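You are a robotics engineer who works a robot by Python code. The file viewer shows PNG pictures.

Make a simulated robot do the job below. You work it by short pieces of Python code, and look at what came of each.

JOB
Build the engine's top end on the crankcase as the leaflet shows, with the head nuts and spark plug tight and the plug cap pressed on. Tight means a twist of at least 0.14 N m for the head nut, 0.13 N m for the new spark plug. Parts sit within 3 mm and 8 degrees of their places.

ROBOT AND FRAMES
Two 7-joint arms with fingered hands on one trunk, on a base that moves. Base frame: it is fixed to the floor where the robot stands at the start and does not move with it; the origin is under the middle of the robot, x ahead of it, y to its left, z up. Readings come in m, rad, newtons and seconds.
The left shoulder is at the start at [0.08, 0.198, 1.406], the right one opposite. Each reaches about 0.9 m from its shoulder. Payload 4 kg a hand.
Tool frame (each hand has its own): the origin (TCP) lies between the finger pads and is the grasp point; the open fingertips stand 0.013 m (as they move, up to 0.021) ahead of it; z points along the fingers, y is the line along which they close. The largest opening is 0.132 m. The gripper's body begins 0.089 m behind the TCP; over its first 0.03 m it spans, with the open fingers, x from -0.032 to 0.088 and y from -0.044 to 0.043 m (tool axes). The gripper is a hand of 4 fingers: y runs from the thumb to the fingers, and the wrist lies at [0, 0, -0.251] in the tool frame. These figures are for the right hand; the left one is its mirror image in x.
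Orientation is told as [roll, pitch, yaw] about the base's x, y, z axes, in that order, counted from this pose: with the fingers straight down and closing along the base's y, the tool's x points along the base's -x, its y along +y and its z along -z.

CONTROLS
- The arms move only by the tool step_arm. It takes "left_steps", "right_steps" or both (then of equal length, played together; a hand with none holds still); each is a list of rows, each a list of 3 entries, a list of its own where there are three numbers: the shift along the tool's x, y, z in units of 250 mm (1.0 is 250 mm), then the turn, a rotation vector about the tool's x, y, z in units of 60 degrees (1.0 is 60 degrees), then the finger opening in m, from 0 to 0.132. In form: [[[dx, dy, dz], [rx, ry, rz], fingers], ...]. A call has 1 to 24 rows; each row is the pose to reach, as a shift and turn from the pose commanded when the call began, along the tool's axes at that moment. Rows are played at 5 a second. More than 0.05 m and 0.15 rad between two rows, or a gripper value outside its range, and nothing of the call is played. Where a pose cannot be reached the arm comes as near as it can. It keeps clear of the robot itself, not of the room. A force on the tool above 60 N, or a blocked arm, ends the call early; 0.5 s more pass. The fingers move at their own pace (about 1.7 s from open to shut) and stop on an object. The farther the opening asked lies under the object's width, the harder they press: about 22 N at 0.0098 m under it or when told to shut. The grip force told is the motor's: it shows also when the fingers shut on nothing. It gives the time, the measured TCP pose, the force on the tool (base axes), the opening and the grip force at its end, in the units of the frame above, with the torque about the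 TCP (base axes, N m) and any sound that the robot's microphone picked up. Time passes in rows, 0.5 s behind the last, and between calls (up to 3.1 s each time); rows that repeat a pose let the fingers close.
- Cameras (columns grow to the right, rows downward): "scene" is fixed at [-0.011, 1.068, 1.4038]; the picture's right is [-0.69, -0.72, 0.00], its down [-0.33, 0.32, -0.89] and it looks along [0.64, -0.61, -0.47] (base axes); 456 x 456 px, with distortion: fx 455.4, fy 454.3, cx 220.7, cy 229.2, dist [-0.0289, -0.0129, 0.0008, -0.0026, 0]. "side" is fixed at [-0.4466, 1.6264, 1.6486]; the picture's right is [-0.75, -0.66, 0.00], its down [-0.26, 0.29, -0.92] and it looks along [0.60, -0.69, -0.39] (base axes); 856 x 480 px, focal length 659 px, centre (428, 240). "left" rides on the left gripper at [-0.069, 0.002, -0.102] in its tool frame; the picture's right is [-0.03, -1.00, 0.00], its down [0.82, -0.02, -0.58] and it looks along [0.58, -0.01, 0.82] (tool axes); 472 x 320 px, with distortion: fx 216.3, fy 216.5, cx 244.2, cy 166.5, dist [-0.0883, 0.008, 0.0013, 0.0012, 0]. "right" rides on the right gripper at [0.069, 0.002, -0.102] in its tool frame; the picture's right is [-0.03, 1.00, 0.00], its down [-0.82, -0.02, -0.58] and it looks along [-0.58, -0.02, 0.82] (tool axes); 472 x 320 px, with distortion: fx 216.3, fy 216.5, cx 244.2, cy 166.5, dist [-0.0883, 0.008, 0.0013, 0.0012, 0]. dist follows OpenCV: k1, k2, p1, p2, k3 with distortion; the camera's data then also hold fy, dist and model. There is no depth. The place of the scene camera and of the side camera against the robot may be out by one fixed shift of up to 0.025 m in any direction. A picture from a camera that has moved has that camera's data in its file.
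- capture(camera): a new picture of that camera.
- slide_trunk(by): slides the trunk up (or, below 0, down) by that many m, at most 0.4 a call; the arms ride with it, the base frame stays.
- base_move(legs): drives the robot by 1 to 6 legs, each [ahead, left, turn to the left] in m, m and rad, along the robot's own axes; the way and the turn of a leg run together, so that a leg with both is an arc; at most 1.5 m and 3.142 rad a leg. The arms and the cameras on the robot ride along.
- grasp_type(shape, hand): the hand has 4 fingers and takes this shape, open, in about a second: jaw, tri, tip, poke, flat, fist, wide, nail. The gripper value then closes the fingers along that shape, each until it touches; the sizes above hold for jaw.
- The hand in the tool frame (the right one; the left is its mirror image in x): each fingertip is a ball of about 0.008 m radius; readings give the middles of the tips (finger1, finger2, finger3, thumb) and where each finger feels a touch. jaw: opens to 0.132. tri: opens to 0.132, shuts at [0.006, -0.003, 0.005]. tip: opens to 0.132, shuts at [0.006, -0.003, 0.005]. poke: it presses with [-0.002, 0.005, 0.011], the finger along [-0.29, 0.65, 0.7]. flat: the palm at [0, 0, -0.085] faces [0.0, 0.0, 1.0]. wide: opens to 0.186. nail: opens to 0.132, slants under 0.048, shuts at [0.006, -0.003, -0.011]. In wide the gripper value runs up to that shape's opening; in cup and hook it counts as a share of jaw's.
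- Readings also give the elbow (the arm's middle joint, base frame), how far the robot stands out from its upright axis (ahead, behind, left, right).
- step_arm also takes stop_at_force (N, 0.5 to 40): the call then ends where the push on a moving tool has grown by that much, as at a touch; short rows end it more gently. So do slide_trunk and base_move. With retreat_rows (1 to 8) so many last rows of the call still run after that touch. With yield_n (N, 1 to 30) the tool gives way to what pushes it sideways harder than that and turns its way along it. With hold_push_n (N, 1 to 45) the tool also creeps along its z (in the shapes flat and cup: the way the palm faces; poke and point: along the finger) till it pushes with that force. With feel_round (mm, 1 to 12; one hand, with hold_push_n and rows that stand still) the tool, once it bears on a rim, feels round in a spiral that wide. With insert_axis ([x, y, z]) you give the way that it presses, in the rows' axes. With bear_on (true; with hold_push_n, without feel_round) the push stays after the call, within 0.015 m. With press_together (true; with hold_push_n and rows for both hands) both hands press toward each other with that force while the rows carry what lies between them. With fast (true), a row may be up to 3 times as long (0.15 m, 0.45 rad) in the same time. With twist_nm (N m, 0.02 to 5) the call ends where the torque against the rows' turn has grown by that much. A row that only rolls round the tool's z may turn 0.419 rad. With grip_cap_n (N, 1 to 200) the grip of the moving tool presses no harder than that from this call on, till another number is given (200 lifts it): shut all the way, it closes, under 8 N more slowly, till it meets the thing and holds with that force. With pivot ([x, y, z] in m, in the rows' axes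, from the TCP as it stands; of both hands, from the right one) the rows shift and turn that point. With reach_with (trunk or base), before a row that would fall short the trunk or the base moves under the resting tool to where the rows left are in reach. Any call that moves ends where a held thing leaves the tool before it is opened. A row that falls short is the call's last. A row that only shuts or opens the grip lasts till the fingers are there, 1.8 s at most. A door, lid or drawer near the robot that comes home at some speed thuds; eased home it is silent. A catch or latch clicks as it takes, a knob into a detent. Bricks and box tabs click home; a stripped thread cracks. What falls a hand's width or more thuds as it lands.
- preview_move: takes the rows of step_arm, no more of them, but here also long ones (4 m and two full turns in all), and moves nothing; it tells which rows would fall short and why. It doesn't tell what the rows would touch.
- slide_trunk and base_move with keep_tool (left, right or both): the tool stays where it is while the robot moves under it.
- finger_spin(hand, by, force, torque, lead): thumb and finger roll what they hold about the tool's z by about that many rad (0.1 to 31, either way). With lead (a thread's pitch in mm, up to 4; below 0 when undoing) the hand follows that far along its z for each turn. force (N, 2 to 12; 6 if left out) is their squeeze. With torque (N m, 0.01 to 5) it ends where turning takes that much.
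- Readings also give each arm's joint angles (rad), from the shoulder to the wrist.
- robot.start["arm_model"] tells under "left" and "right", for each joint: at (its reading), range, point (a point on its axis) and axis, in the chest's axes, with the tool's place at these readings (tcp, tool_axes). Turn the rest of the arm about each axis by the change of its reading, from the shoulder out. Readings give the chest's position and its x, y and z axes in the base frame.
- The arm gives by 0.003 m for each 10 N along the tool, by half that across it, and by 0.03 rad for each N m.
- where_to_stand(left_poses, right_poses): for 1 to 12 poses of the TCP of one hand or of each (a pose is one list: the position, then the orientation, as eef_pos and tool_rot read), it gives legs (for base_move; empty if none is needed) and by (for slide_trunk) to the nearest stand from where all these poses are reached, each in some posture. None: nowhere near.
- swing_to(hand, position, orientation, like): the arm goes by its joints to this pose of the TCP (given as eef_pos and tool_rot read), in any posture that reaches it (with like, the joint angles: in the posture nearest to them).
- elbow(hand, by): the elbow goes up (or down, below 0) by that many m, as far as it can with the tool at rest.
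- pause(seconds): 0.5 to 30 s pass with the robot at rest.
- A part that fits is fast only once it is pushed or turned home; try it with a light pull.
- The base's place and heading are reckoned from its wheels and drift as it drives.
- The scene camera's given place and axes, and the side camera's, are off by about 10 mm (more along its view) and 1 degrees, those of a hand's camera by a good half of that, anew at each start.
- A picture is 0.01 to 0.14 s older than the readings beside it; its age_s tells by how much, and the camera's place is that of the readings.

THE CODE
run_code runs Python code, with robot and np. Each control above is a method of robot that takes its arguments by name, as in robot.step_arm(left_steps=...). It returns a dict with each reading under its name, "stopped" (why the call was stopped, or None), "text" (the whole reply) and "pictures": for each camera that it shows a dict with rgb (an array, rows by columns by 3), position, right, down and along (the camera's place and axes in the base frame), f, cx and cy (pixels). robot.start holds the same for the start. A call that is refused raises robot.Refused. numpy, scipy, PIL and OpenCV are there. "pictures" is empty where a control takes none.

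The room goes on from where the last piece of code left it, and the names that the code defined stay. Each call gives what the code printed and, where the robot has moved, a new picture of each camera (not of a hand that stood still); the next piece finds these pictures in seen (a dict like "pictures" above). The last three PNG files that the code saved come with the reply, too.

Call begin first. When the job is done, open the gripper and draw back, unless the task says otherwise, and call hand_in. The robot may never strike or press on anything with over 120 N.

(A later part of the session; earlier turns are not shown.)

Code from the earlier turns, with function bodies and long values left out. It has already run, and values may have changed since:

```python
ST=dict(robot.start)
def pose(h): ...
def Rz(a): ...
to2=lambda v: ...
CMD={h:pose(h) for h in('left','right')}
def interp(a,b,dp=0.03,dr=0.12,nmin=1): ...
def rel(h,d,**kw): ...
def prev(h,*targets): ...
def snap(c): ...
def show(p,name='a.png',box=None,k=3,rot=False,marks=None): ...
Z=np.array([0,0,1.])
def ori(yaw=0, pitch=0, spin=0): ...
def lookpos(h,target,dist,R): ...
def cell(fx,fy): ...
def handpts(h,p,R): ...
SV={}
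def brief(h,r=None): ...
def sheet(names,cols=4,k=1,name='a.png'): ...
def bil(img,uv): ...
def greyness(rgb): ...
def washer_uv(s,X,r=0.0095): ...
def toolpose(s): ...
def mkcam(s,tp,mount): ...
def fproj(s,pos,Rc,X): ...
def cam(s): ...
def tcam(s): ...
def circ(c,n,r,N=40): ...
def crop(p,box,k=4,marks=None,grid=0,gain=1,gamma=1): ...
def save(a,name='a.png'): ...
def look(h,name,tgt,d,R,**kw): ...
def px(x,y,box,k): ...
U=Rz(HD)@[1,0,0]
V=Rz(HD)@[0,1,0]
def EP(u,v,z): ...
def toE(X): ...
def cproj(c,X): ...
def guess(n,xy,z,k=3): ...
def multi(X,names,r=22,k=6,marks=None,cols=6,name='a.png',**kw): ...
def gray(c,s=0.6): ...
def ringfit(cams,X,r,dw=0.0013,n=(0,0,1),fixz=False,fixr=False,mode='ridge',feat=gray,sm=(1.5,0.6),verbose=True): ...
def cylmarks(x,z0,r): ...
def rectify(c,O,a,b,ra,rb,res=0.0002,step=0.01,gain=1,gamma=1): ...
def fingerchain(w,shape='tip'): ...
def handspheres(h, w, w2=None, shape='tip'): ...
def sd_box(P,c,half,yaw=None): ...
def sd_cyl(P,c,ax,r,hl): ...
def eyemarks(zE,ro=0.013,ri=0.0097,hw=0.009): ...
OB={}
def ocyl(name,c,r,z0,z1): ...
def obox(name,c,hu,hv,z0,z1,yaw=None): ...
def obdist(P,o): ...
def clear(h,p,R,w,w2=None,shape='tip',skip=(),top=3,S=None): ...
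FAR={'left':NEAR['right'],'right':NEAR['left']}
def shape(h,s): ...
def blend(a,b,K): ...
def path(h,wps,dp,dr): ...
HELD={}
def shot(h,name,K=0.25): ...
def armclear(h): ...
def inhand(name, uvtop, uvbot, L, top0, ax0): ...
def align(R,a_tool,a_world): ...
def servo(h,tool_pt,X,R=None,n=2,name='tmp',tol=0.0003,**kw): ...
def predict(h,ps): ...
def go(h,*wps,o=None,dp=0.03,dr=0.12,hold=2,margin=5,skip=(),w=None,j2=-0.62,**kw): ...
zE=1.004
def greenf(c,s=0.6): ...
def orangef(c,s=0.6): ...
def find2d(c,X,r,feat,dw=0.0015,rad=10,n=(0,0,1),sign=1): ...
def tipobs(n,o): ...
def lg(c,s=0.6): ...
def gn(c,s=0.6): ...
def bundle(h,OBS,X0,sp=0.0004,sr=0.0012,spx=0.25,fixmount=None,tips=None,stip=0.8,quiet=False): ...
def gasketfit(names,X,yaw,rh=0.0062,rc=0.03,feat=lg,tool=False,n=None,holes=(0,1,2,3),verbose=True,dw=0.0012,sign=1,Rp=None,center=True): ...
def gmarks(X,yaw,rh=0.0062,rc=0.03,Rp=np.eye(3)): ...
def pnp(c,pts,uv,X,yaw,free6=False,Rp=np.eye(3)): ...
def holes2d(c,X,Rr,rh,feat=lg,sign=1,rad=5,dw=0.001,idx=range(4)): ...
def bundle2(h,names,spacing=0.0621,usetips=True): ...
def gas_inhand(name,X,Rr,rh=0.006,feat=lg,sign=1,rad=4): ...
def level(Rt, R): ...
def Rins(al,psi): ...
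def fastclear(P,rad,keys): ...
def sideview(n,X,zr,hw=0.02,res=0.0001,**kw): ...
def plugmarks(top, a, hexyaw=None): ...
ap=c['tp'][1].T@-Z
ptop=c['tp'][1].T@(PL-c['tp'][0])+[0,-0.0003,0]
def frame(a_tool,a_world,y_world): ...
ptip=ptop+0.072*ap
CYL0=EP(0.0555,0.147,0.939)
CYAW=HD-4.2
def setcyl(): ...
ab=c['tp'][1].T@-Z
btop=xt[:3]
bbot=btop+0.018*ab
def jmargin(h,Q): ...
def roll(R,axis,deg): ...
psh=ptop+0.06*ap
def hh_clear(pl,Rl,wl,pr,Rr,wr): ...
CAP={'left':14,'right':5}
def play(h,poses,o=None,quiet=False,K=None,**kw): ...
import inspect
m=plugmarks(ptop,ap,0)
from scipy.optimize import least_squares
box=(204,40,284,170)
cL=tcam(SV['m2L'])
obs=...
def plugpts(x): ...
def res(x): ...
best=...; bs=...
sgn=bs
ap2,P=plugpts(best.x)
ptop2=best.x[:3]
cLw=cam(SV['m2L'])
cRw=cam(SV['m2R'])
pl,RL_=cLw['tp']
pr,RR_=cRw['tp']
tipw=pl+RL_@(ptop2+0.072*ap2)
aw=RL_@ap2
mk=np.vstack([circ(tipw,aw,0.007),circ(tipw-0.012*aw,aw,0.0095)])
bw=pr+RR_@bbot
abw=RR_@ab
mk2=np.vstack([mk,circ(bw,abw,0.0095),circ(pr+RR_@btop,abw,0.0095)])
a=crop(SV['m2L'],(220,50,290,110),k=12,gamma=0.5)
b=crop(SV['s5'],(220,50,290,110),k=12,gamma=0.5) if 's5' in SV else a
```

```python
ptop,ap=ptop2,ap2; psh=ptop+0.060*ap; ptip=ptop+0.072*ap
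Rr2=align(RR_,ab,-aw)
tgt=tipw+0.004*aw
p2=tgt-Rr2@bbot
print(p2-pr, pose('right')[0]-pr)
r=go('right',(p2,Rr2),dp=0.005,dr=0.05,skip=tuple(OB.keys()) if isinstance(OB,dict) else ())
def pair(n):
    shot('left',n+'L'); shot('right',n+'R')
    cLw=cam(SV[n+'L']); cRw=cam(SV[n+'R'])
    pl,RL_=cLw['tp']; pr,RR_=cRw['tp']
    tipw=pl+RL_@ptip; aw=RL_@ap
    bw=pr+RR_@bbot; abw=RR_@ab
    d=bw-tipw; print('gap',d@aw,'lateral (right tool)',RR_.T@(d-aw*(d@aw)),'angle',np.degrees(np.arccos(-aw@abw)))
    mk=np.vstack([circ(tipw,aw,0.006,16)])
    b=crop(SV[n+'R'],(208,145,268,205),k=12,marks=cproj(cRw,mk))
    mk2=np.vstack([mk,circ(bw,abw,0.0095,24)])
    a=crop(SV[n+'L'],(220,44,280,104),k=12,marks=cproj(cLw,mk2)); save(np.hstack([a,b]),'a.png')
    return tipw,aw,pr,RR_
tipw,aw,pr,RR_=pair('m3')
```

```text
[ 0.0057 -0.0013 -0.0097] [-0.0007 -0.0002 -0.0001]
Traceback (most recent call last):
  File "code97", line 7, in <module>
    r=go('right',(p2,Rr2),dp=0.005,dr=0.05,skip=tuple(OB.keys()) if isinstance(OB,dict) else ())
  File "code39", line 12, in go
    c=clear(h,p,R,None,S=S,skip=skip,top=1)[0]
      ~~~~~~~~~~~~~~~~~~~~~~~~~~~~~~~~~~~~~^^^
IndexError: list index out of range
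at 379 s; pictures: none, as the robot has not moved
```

```python
print(list(OB.keys()))
r=go('right',(p2,Rr2),dp=0.005,dr=0.05)
def pair(n):
    shot('left',n+'L'); shot('right',n+'R')
    cLw=cam(SV[n+'L']); cRw=cam(SV[n+'R'])
    pl,RL_=cLw['tp']; pr,RR_=cRw['tp']
    tipw=pl+RL_@ptip; aw=RL_@ap
    bw=pr+RR_@bbot; abw=RR_@ab
    d=bw-tipw; print('gap',d@aw,'lateral (right tool)',RR_.T@(d-aw*(d@aw)),'angle',np.degrees(np.arccos(-aw@abw)))
    mk=np.vstack([circ(tipw,aw,0.006,16)])
    b=crop(SV[n+'R'],(208,145,268,205),k=12,marks=cproj(cRw,mk))
    mk2=np.vstack([mk,circ(bw,abw,0.0095,24)])
    a=crop(SV[n+'L'],(220,44,280,104),k=12,marks=cproj(cLw,mk2)); save(np.hstack([a,b]),'a.png')
    return tipw,aw,pr,RR_
tipw,aw,pr,RR_=pair('m3')
```

```text
['table', 'board', 'peg0', 'peg1', 'peg2', 'peg3', 'peg4', 'peg5', 'bigpeg', 'rail0', 'rail1', 'rail2', 'rail3', 'n1', 'n2', 'n3', 'n4', 'w1', 'w2', 'w3', 'w4', 'FL', 'FR', 'RL', 'RR', 'deck', 'case', 'plate', 'shaft', 'eye', 'rod', 'cyl', 'stub', 'pin', 'cap', 'plugboard', 'wrench', 'dRR', 'dFL', 'wshaft', 'wblock', 'gboard', 'orange', 'gear', 'head', 'piston']
R t=379.7 p=[0.6443 0.4074 1.1963] rpy=[-21.  -25.3 127.1] F=[-0.09, -0.06, -0.15] M=[0.0, -0.01, 0.02] w=0.0078 g=0.0 dcmd=[-1.2 -1.2 -0. ] q=[-0.06  0.35  1.13  0.69  2.76  2.45 -0.99] cz=1.4032 | left_touch: [[-0.0169, 0.0061, 0.0049], None, None, [-0.017, -0.0061, 0.005]] | right_touch: [None, [-0.0183, 0.0091, 0.0068], [-0.0191, -0.0091, 0.0051], None] | stops so far: 2
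gap 0.004216055517821065 lateral (right tool) [0.0012 0.0013 0.0008] angle 0.24465702876881354
at 380 s; pictures: scene, right, side, a.png
```

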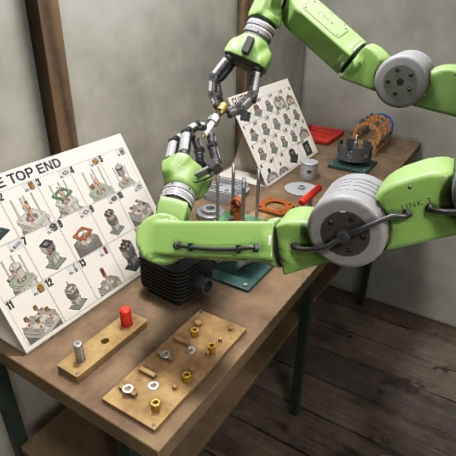

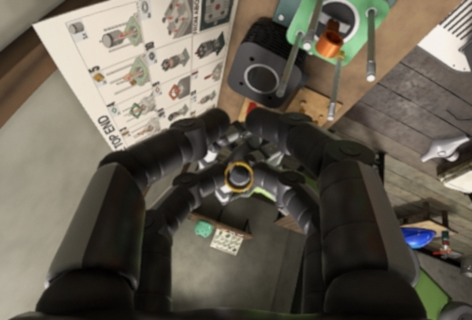

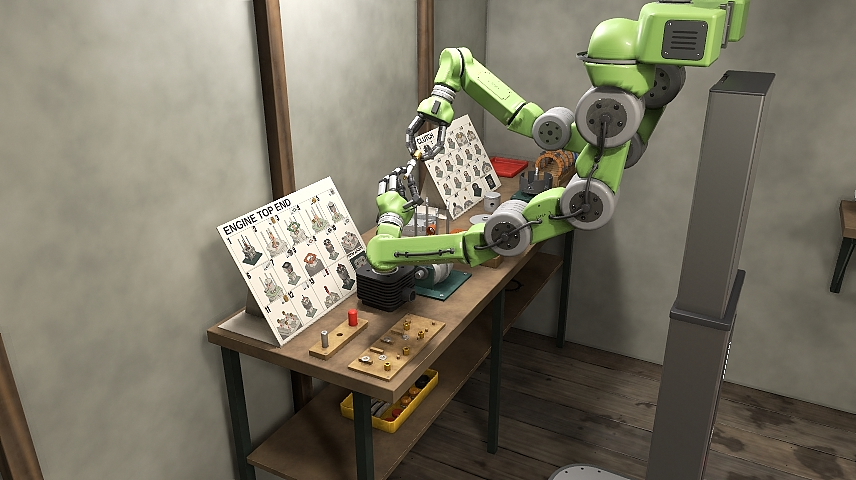

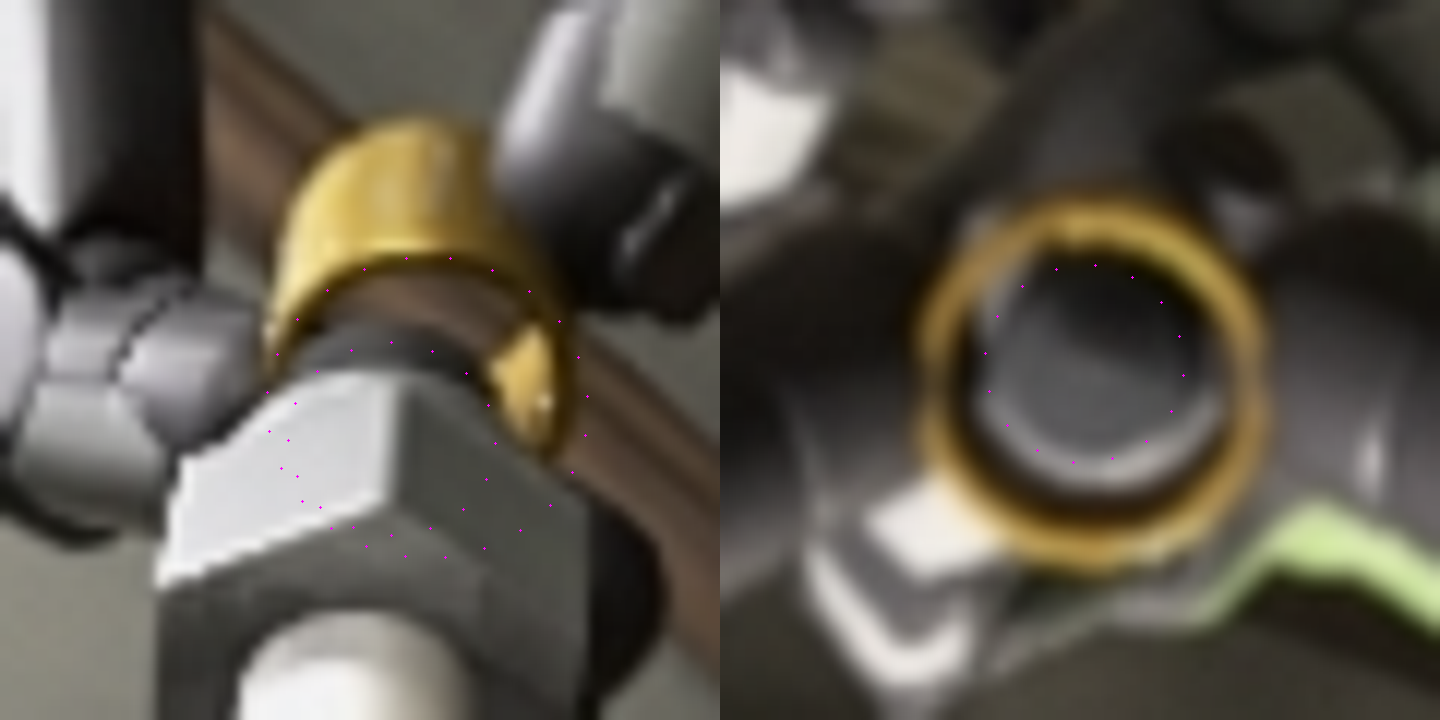

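```python
pc,Rc=CMD['right']
r=play('right',[(pc-aw*s,Rc) for s in (0.002,0.004,0.006,0.008,0.008)],stop_at_force=2.0)
tipw,aw,pr,RR_=pair('m4')
```

```text
R t=381.1 p=[0.643  0.4141 1.1912] rpy=[-21.  -25.3 127.1] F=[-0.3, 0.7, -0.4] M=[0.01, -0.02, -0.02] w=0.0078 g=0.0 dcmd=[-0.4 -0.6 -0.6] q=[-0.07  0.34  1.13  0.7   2.77  2.44 -0.97] cz=1.4032 | left_touch: [[-0.0172, 0.0071, 0.0048], None, None, [-0.0178, -0.006, 0.0056]] | right_touch: [None, [-0.0178, 0.0091, 0.0063], [-0.0197, -0.0089, 0.005], None] | stops so far: 2
gap -0.004228194811102382 lateral (right tool) [0.0008 0.001  0.0005] angle 0.2382971100898677
at 381 s; pictures: scene, right, side, a.png
```

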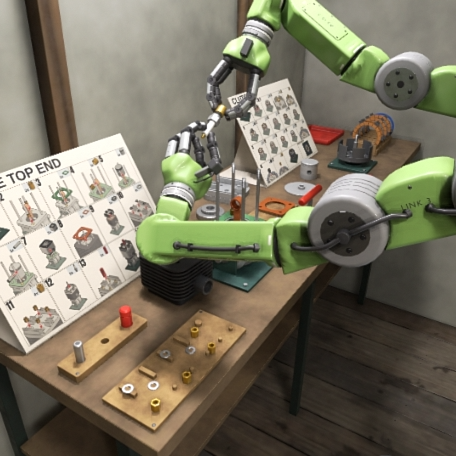

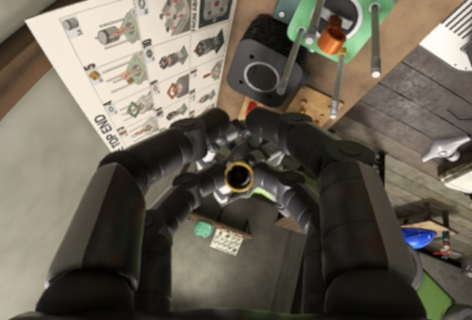

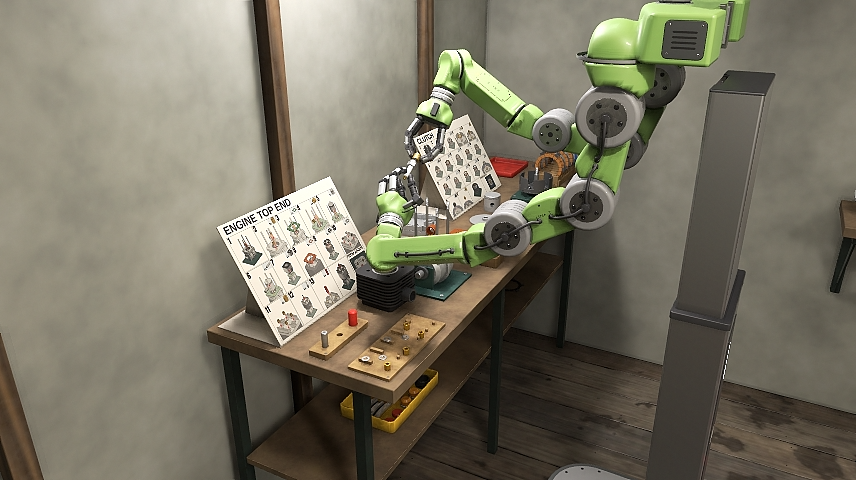

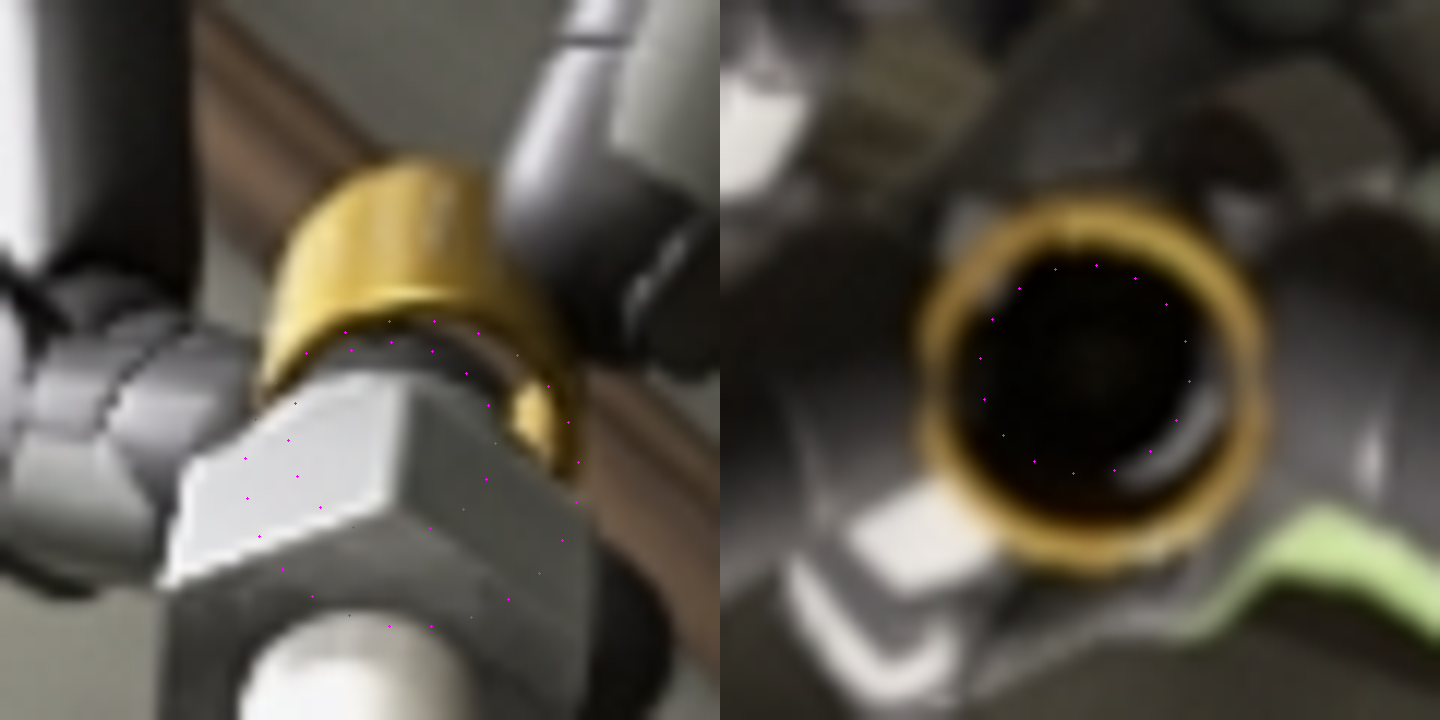

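```python
pc,Rc=CMD['right']
dy=-0.0008*Rc[:,1]
r=play('right',[(pc+dy-aw*s,Rc) for s in (0.0,0.002,0.004,0.006,0.007,0.007)],stop_at_force=2.0)
tipw,aw,pr,RR_=pair('m5')
```

```text
R t=382.8 p=[0.6406 0.4206 1.1882] rpy=[-21.  -25.3 127.1] F=[0.2, 0.6, -0.3] M=[0.0, 0.01, -0.04] w=0.0078 g=0.0 dcmd=[-1.6 -0.4 -0.2] q=[-0.09  0.34  1.12  0.71  2.77  2.42 -0.95] cz=1.4032 | left_touch: [[-0.017, 0.0061, 0.0052], None, None, [-0.0182, -0.0058, 0.005]] | right_touch: [None, [-0.0181, 0.0092, 0.0064], [-0.0196, -0.0088, 0.0049], None] | stops so far: 2
gap -0.011238998467999042 lateral (right tool) [0.0005 0.0009 0.0003] angle 0.2715827117488556
at 383 s; pictures: scene, right, side, a.png
```

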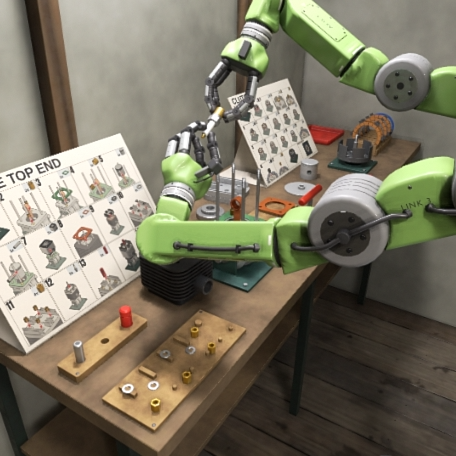

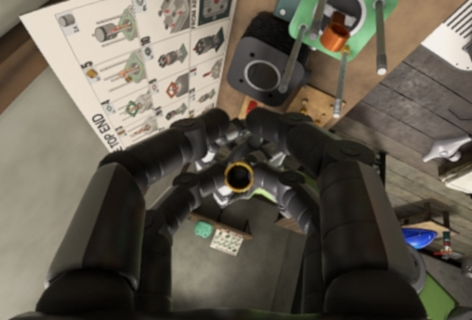

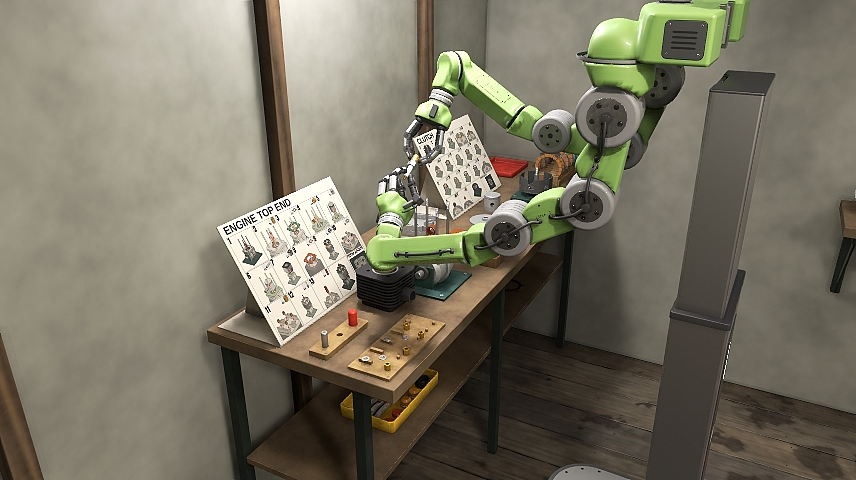

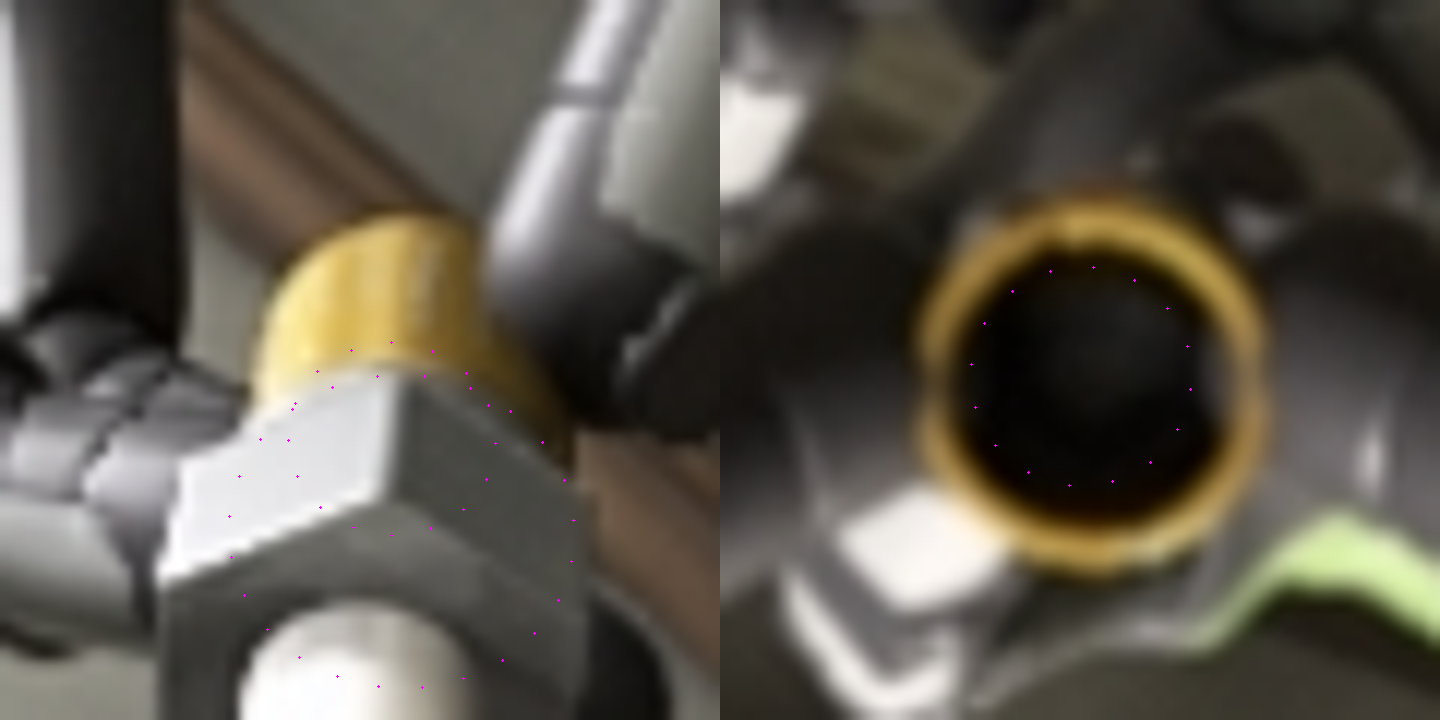

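```python
CAP['right']=20
pc,Rc=CMD['right']
r=play('right',[(pc,Rc)]*4,o=0.032)
print(ST['left_grip_force'],ST['right_fingertips'])
r=play('right',[(pc+aw*s,Rc) for s in (0.004,0.01,0.02,0.035,0.05,0.05)])
print(ST['left_grip_force'])
shot('left','m6L'); shot('right','m6R')
a=crop(SV['m6L'],(220,44,280,104),k=12); b=crop(SV['m6R'],(208,145,268,205),k=12); save(np.hstack([a,b]),'a.png')
```

```text
R t=384.5 p=[0.6406 0.4206 1.1882] rpy=[-21.  -25.3 127.1] F=[0.13, 0.13, 0.05] M=[-0.02, -0.02, -0.04] w=0.0293 g=0.1 dcmd=[-1.2 -0.3 -0.2] q=[-0.09  0.34  1.12  0.71  2.77  2.42 -0.95] cz=1.4032 | left_touch: [[-0.0174, 0.0058, 0.0051], None, None, [-0.0174, -0.0065, 0.005]] | right_touch: [None, [-0.0181, 0.0088, 0.003], [-0.0192, -0.009, 0.0033], None] | stops so far: 2
9.0 [[0.0178, 0.0243, 0.0048], [-0.0188, 0.0152, 0.0029], [-0.0174, -0.0156, 0.0031], [0.0177, -0.0232, 0.0052]]
R t=386.1 p=[0.6533 0.3785 1.2115] rpy=[-21.  -25.4 127.1] F=[-0.2, 0.1, 0.9] M=[0.0, -0.01, 0.0] w=0.0317 g=0.0 dcmd=[-1.  -0.5 -1.2] q=[ 0.    0.39  1.16  0.63  2.72  2.52 -1.09] cz=1.4032 | left_touch: [[-0.0173, 0.0061, 0.005], None, None, [-0.0177, -0.0051, 0.0054]] | stops so far: 2
9.1
at 386 s; pictures: scene, right, side, a.png
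```

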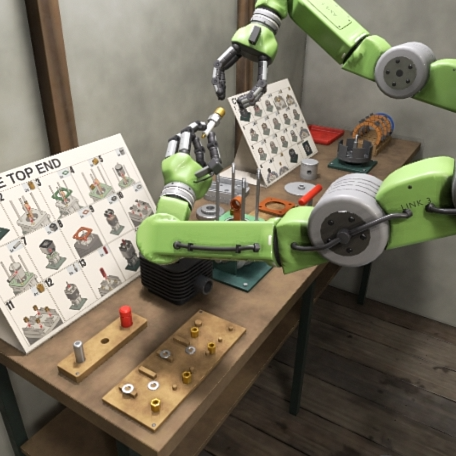

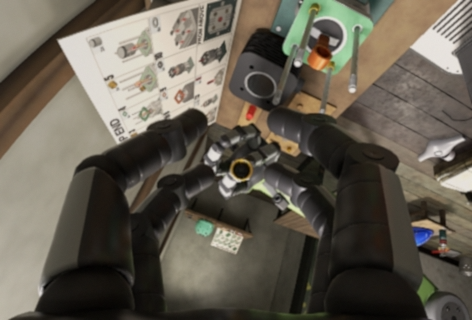

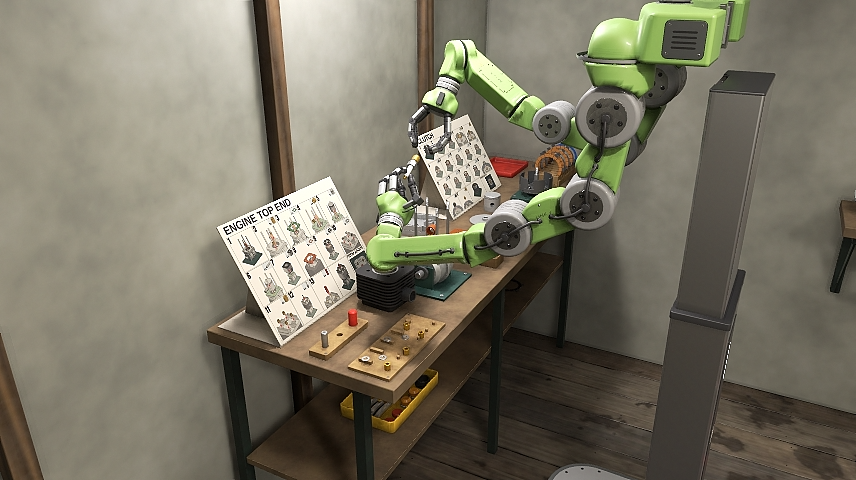

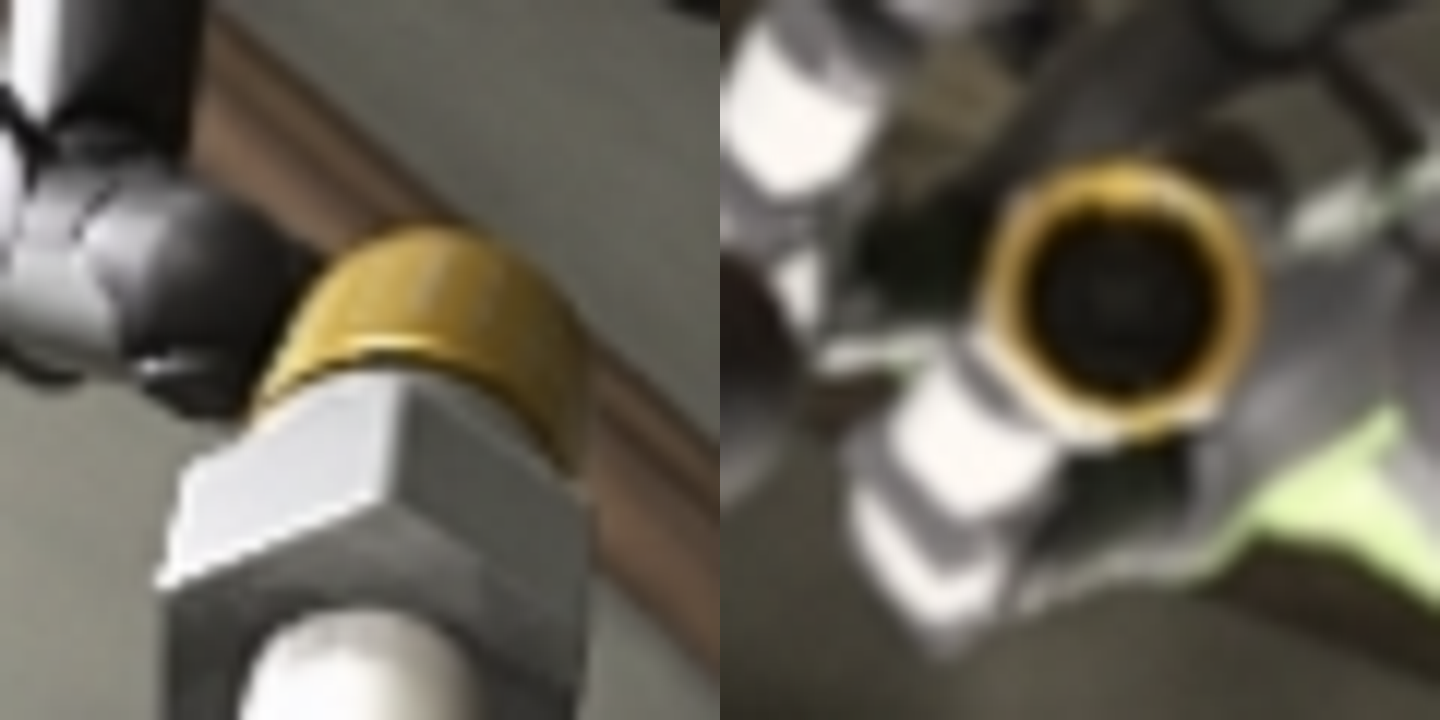

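```python
print(HELD, zE, toE(pose('left')[0]), toE(pose('right')[0]))
def Lpose(u,v,z,slope=0.0,yawoff=0.0):
    a=-V*np.cos(np.radians(yawoff))+U*np.sin(np.radians(yawoff))
    a=a*np.cos(np.radians(slope))+Z*np.sin(np.radians(slope))
    R=frame(ap,a,Z)
    return EP(u,v,z)-R@psh,R
for v,z,sl in [(0.10,1.17,25),(0.10,1.10,15),(0.09,1.02,8),(0.06,1.004,5),(0.03,1.004,2),(0.009,1.004,0)]:
    p,R=Lpose(0,v,z,sl)
    print(v,z,clear('left',p,R,0.008))
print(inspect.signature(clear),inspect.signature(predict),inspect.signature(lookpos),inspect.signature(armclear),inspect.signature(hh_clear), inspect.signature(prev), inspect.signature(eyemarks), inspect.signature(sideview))
```

```text
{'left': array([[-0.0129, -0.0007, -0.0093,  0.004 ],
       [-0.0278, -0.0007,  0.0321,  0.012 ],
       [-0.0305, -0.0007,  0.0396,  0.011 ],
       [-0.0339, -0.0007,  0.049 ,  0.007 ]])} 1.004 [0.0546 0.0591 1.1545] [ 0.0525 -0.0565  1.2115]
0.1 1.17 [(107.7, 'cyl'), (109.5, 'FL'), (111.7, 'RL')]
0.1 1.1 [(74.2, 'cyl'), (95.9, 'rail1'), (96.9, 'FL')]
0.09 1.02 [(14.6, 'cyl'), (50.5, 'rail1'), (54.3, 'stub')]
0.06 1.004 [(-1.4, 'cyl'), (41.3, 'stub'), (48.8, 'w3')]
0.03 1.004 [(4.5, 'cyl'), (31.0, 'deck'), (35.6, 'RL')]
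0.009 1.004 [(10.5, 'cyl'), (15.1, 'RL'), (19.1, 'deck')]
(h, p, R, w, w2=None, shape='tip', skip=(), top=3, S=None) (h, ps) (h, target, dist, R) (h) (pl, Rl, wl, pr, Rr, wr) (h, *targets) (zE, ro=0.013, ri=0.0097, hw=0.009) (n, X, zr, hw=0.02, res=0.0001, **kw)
at 386 s; pictures: none, as the robot has not moved
```

```python
c=cam(SV['m6R'])
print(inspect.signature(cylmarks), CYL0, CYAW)
try: mk=cylmarks(CYL0,CYAW)
except Exception as e: print(e); mk=cylmarks()
mk=np.vstack([mk,eyemarks(zE)])
save(crop(SV['m6R'],(200,0,380,130),k=7,marks=cproj(c,mk)),'a.png')
print([ (j['range']) for j in robot.start['arm_model']['left']['joints']] if 'joints' in robot.start['arm_model']['left'] else robot.start['arm_model']['left'].keys())
for sl,u,v,z in [(55,0.04,0.04,1.27),(60,0.08,0.04,1.30),(60,0.04,0.06,1.33)]:
    p,R=Lpose(u,v,z,sl)
    print(clear('left',p,R,0.008)); print(prev('left',(p,R)))
```

```text
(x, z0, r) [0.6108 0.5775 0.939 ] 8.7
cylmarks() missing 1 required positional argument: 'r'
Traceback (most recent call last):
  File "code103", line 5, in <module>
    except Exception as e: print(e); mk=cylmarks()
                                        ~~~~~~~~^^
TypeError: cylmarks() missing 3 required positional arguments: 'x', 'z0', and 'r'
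at 386 s; pictures: none, as the robot has not moved
```

```python
def sqmarks(C,yaw,half,n=10):
    R=Rz(np.radians(yaw)) if abs(Rz(90)[0,0])>1e-6 else Rz(yaw)
    t=np.linspace(-half,half,n)
    P=[[half,x,0] for x in t]+[[-half,x,0] for x in t]+[[x,half,0] for x in t]+[[x,-half,0] for x in t]
    return np.array(C)+np.array(P)@R.T
mk=np.vstack([sqmarks(CYL0,CYAW,0.0585),circ(CYL0,Z,0.0275),eyemarks(zE)])
save(crop(SV['m6R'],(200,0,380,130),k=7,marks=cproj(c,mk),gamma=0.7),'a.png')
am_=robot.start['arm_model']['left']; print(type(am_), am_.keys() if isinstance(am_,dict) else '')
for sl,u,v,z in [(55,0.04,0.04,1.27),(60,0.08,0.04,1.30),(60,0.04,0.06,1.33)]:
    p,R=Lpose(u,v,z,sl)
    print(clear('left',p,R,0.008)); print(prev('left',(p,R)))
```

```text
<class 'dict'> dict_keys(['at', 'range', 'point', 'axis', 'slides', 'tcp', 'tool_axes'])
[(36.0, 'cyl'), (61.3, 'RL'), (68.5, 'FL')]
left hand would fall short: row 1 (row 1: joint 5 at its end (1 is at the shoulder); short by 0.034 m and 0.279 rad; another posture of the arm reaches the last pose; with reach_with the robot looks for a place from which the rows are in reach)
{'stopped': None, 'text': 'left hand would fall short: row 1 (row 1: joint 5 at its end (1 is at the shoulder); short by 0.034 m and 0.279 rad; another posture of the arm reaches the last pose; with reach_with the robot looks for a place from which the rows are in reach)\nleft fingertips at the last pose, as now bent (base frame): [[0.612, 0.503, 1.242], [0.645, 0.511, 1.23], [0.647, 0.502, 1.224], [0.615, 0.485, 1.23]]', 'left hand would fall short': 'row 1 (row 1: joint 5 at its end (1 is at the shoulder); short by 0.034 m and 0.279 rad; another posture of the arm reaches the last pose; with reach_with the robot looks for a place from which the rows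 are in reach)', 'left fingertips at the last pose, as now bent (base frame)': [[0.612, 0.503, 1.242], [0.645, 0.511, 1.23], [0.647, 0.502, 1.224], [0.615, 0.485, 1.23]], 'pictures': {}}
[(53.3, 'cyl'), (61.7, 'RL'), (88.3, 'FL')]
left hand would fall short: row 1 (row 1: joint 5 at its end (1 is at the shoulder); short by 0.06 m and 0.384 rad; another posture of the arm reaches the last pose; with reach_with the robot looks for a place from which the rows are in reach)
{'stopped': None, 'text': 'left hand would fall short: row 1 (row 1: joint 5 at its end (1 is at the shoulder); short by 0.06 m and 0.384 rad; another posture of the arm reaches the last pose; with reach_with the robot looks for a place from which the rows are in reach)\nleft fingertips at the last pose, as now bent (base frame): [[0.651, 0.51, 1.27], [0.685, 0.517, 1.257], [0.687, 0.507, 1.252], [0.654, 0.491, 1.259]]', 'left hand would fall short': 'row 1 (row 1: joint 5 at its end (1 is at the shoulder); short by 0.06 m and 0.384 rad; another posture of the arm reaches the last pose; with reach_with the robot looks for a place from which the rows are in reach)', 'left fingertips at the last pose, as now bent (base frame)': [[0.651, 0.51, 1.27], [0.685, 0.517, 1.257], [0.687, 0.507, 1.252], [0.654, 0.491, 1.259]], 'pictures': {}}
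[(83.4, 'cyl'), (91.0, 'RL'), (96.1, 'FL')]
left hand would fall short: row 1 (row 1: joint 5 at its end (1 is at the shoulder); short by 0.06 m and 0.314 rad; another posture of the arm reaches the last pose; with reach_with the robot looks for a place from which the rows are in reach)
{'stopped': None, 'text': 'left hand would fall short: row 1 (row 1: joint 5 at its end (1 is at the shoulder); short by 0.06 m and 0.314 rad; another posture of the arm reaches the last pose; with reach_with the robot looks for a place from which the rows are in reach)\nleft fingertips at the last pose, as now bent (base frame): [[0.608, 0.521, 1.3], [0.641, 0.528, 1.287], [0.644, 0.518, 1.282], [0.611, 0.501, 1.289]]', 'left hand would fall short': 'row 1 (row 1: joint 5 at its end (1 is at the shoulder); short by 0.06 m and 0.314 rad; another posture of the arm reaches the last pose; with reach_with the robot looks for a place from which the rows are in reach)', 'left fingertips at the last pose, as now bent (base frame)': [[0.608, 0.521, 1.3], [0.641, 0.528, 1.287], [0.644, 0.518, 1.282], [0.611, 0.501, 1.289]], 'pictures': {}}
at 386 s; pictures: scene, side, a.png
```

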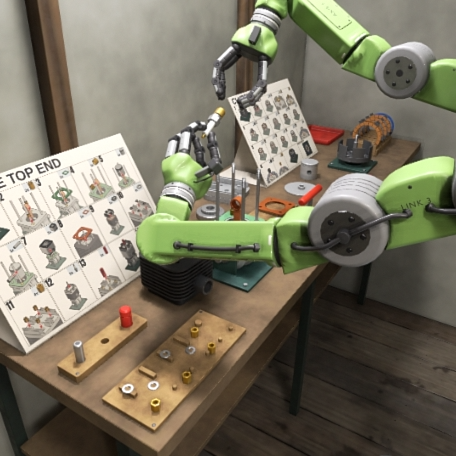

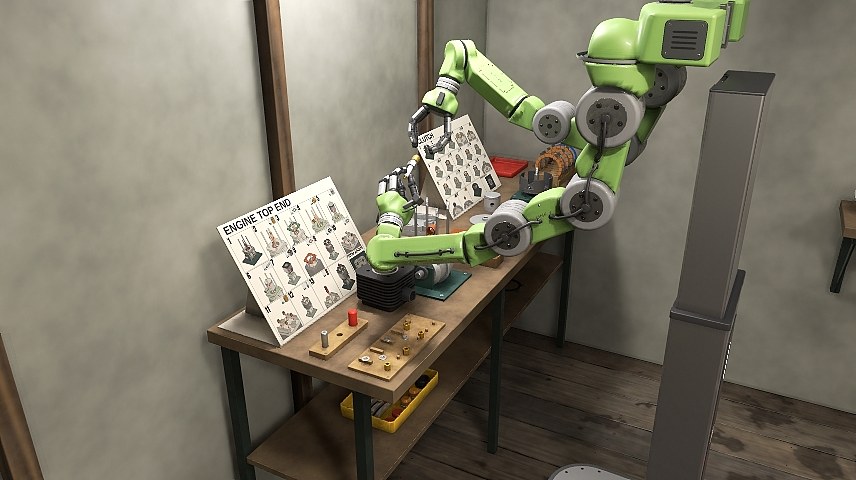

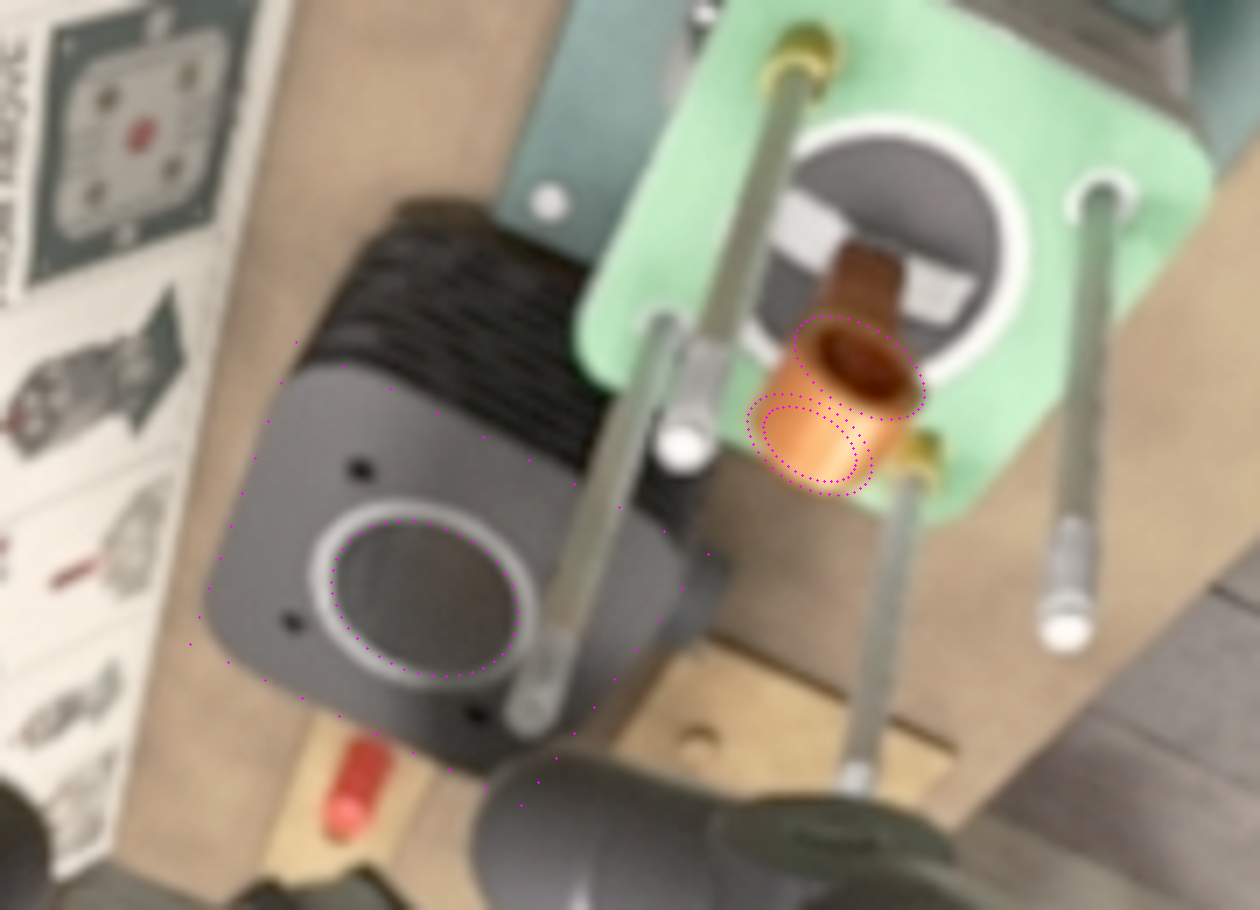

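```python
pc,Rc=CMD['right']
r=play('right',[(pc,Rc)]*3,o=0.002)
pl,RL_=cam(SV['m6L'])['tp']; aw=RL_@ap
front=pl+RL_@(psh+0.018*ap)
r=servo('right',FAR['right'],front+0.016*aw,Rc,n=1,name='m7R')
shot('left','m7L')
print(ST['right_fingertips'])
a=crop(SV['m7L'],(200,20,300,120),k=7); b=crop(SV['m7R'],(190,120,290,220),k=7); save(np.hstack([a,b]),'a.png')
```

```text
R t=388.2 p=[0.6532 0.379  1.2116] rpy=[-21.  -25.3 127.1] F=[0.17, 0.23, -0.13] M=[0.03, -0.04, -0.01] w=0.0 g=19.6 dcmd=[-0.7  0.7  0. ] q=[ 0.    0.39  1.16  0.63  2.72  2.52 -1.09] cz=1.4032 | left_touch: [[-0.0164, 0.006, 0.0056], None, None, [-0.0177, -0.0053, 0.005]] | stops so far: 2
servo err est [-0.2 -0.2 -0.3] meas [-0.4 -0.5 -0.6] F [0.4, 1.1, -0.6]
[[0.0186, 0.0049, 0.0047], [-0.0182, 0.0073, 0.0054], [-0.0185, -0.003, 0.0049], [0.0181, -0.004, 0.0051]]
at 389 s; pictures: scene, right, side, a.png
```

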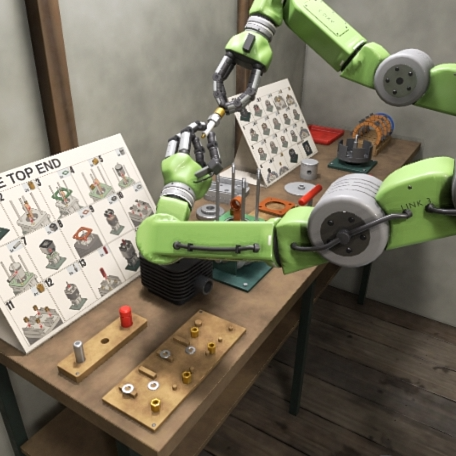

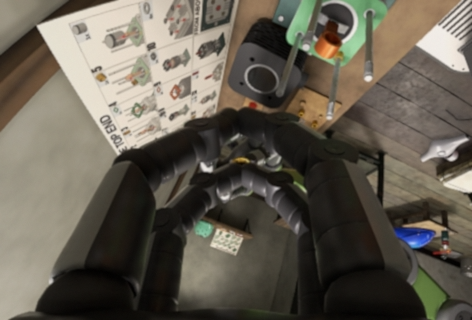

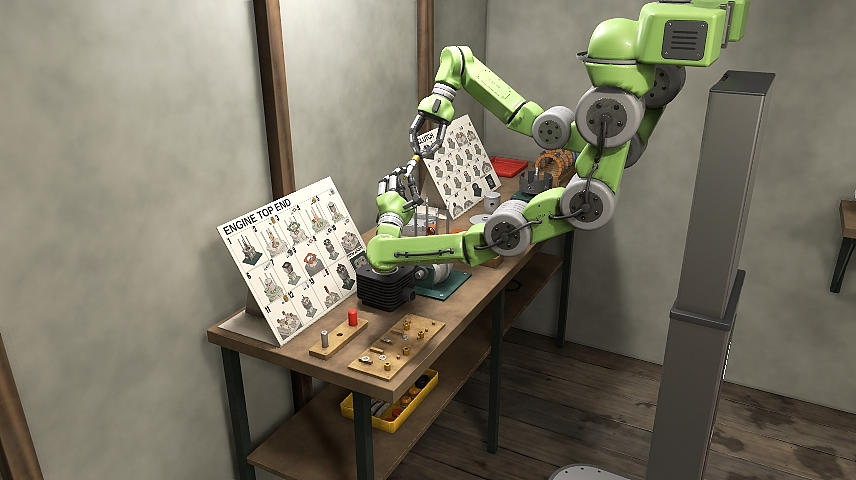

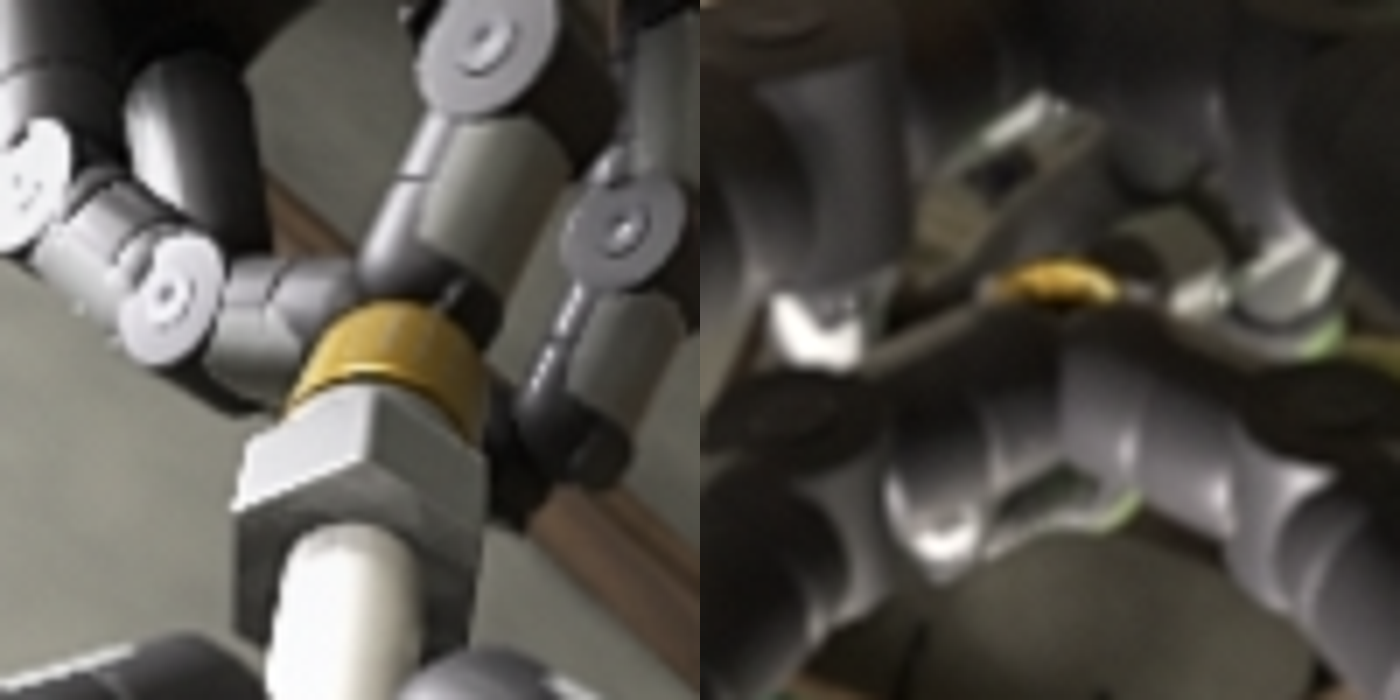

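```python
pc,Rc=CMD['right']
dn=Rc@np.array([-0.848,0,-0.53])*0.005
r=play('right',[(pc+dn,Rc)]*2)
r=play('right',[(pc+dn-aw*s,Rc) for s in (0.002,0.004,0.005,0.006,0.007,0.008,0.009,0.009)],stop_at_force=1.8)
print(r['stopped'])
shot('left','m8L')
a=crop(SV['m7L'],(210,40,290,120),k=9); b=crop(SV['m8L'],(210,40,290,120),k=9); save(np.hstack([a,b]),'a.png')
```

```text
R t=389.8 p=[0.6428 0.4066 1.2031] rpy=[-21.  -25.3 127.1] F=[-0.5, -0.8, -0.7] M=[-0.02, -0.01, 0.04] w=0.0 g=20.0 dcmd=[-1.1  0.7  0.3] q=[-0.06  0.36  1.14  0.69  2.74  2.48 -1.01] cz=1.4032 | left_touch: [[-0.0166, 0.0057, 0.005], None, None, [-0.019, -0.0058, 0.0058]] | stops so far: 2
R t=391.9 p=[0.6416 0.4128 1.1993] rpy=[-20.9 -25.4 127.1] F=[0.8, -0.8, 0.2] M=[0.0, 0.01, -0.03] w=0.0 g=20.0 dcmd=[-0.  -0.6  0.8] q=[-0.07  0.36  1.13  0.7   2.75  2.46 -0.99] cz=1.4032 | left_touch: [[-0.0164, 0.0063, 0.0057], None, None, [-0.0184, -0.0059, 0.0055]] | stops so far: 2
None
at 392 s; pictures: scene, right, side, a.png
```

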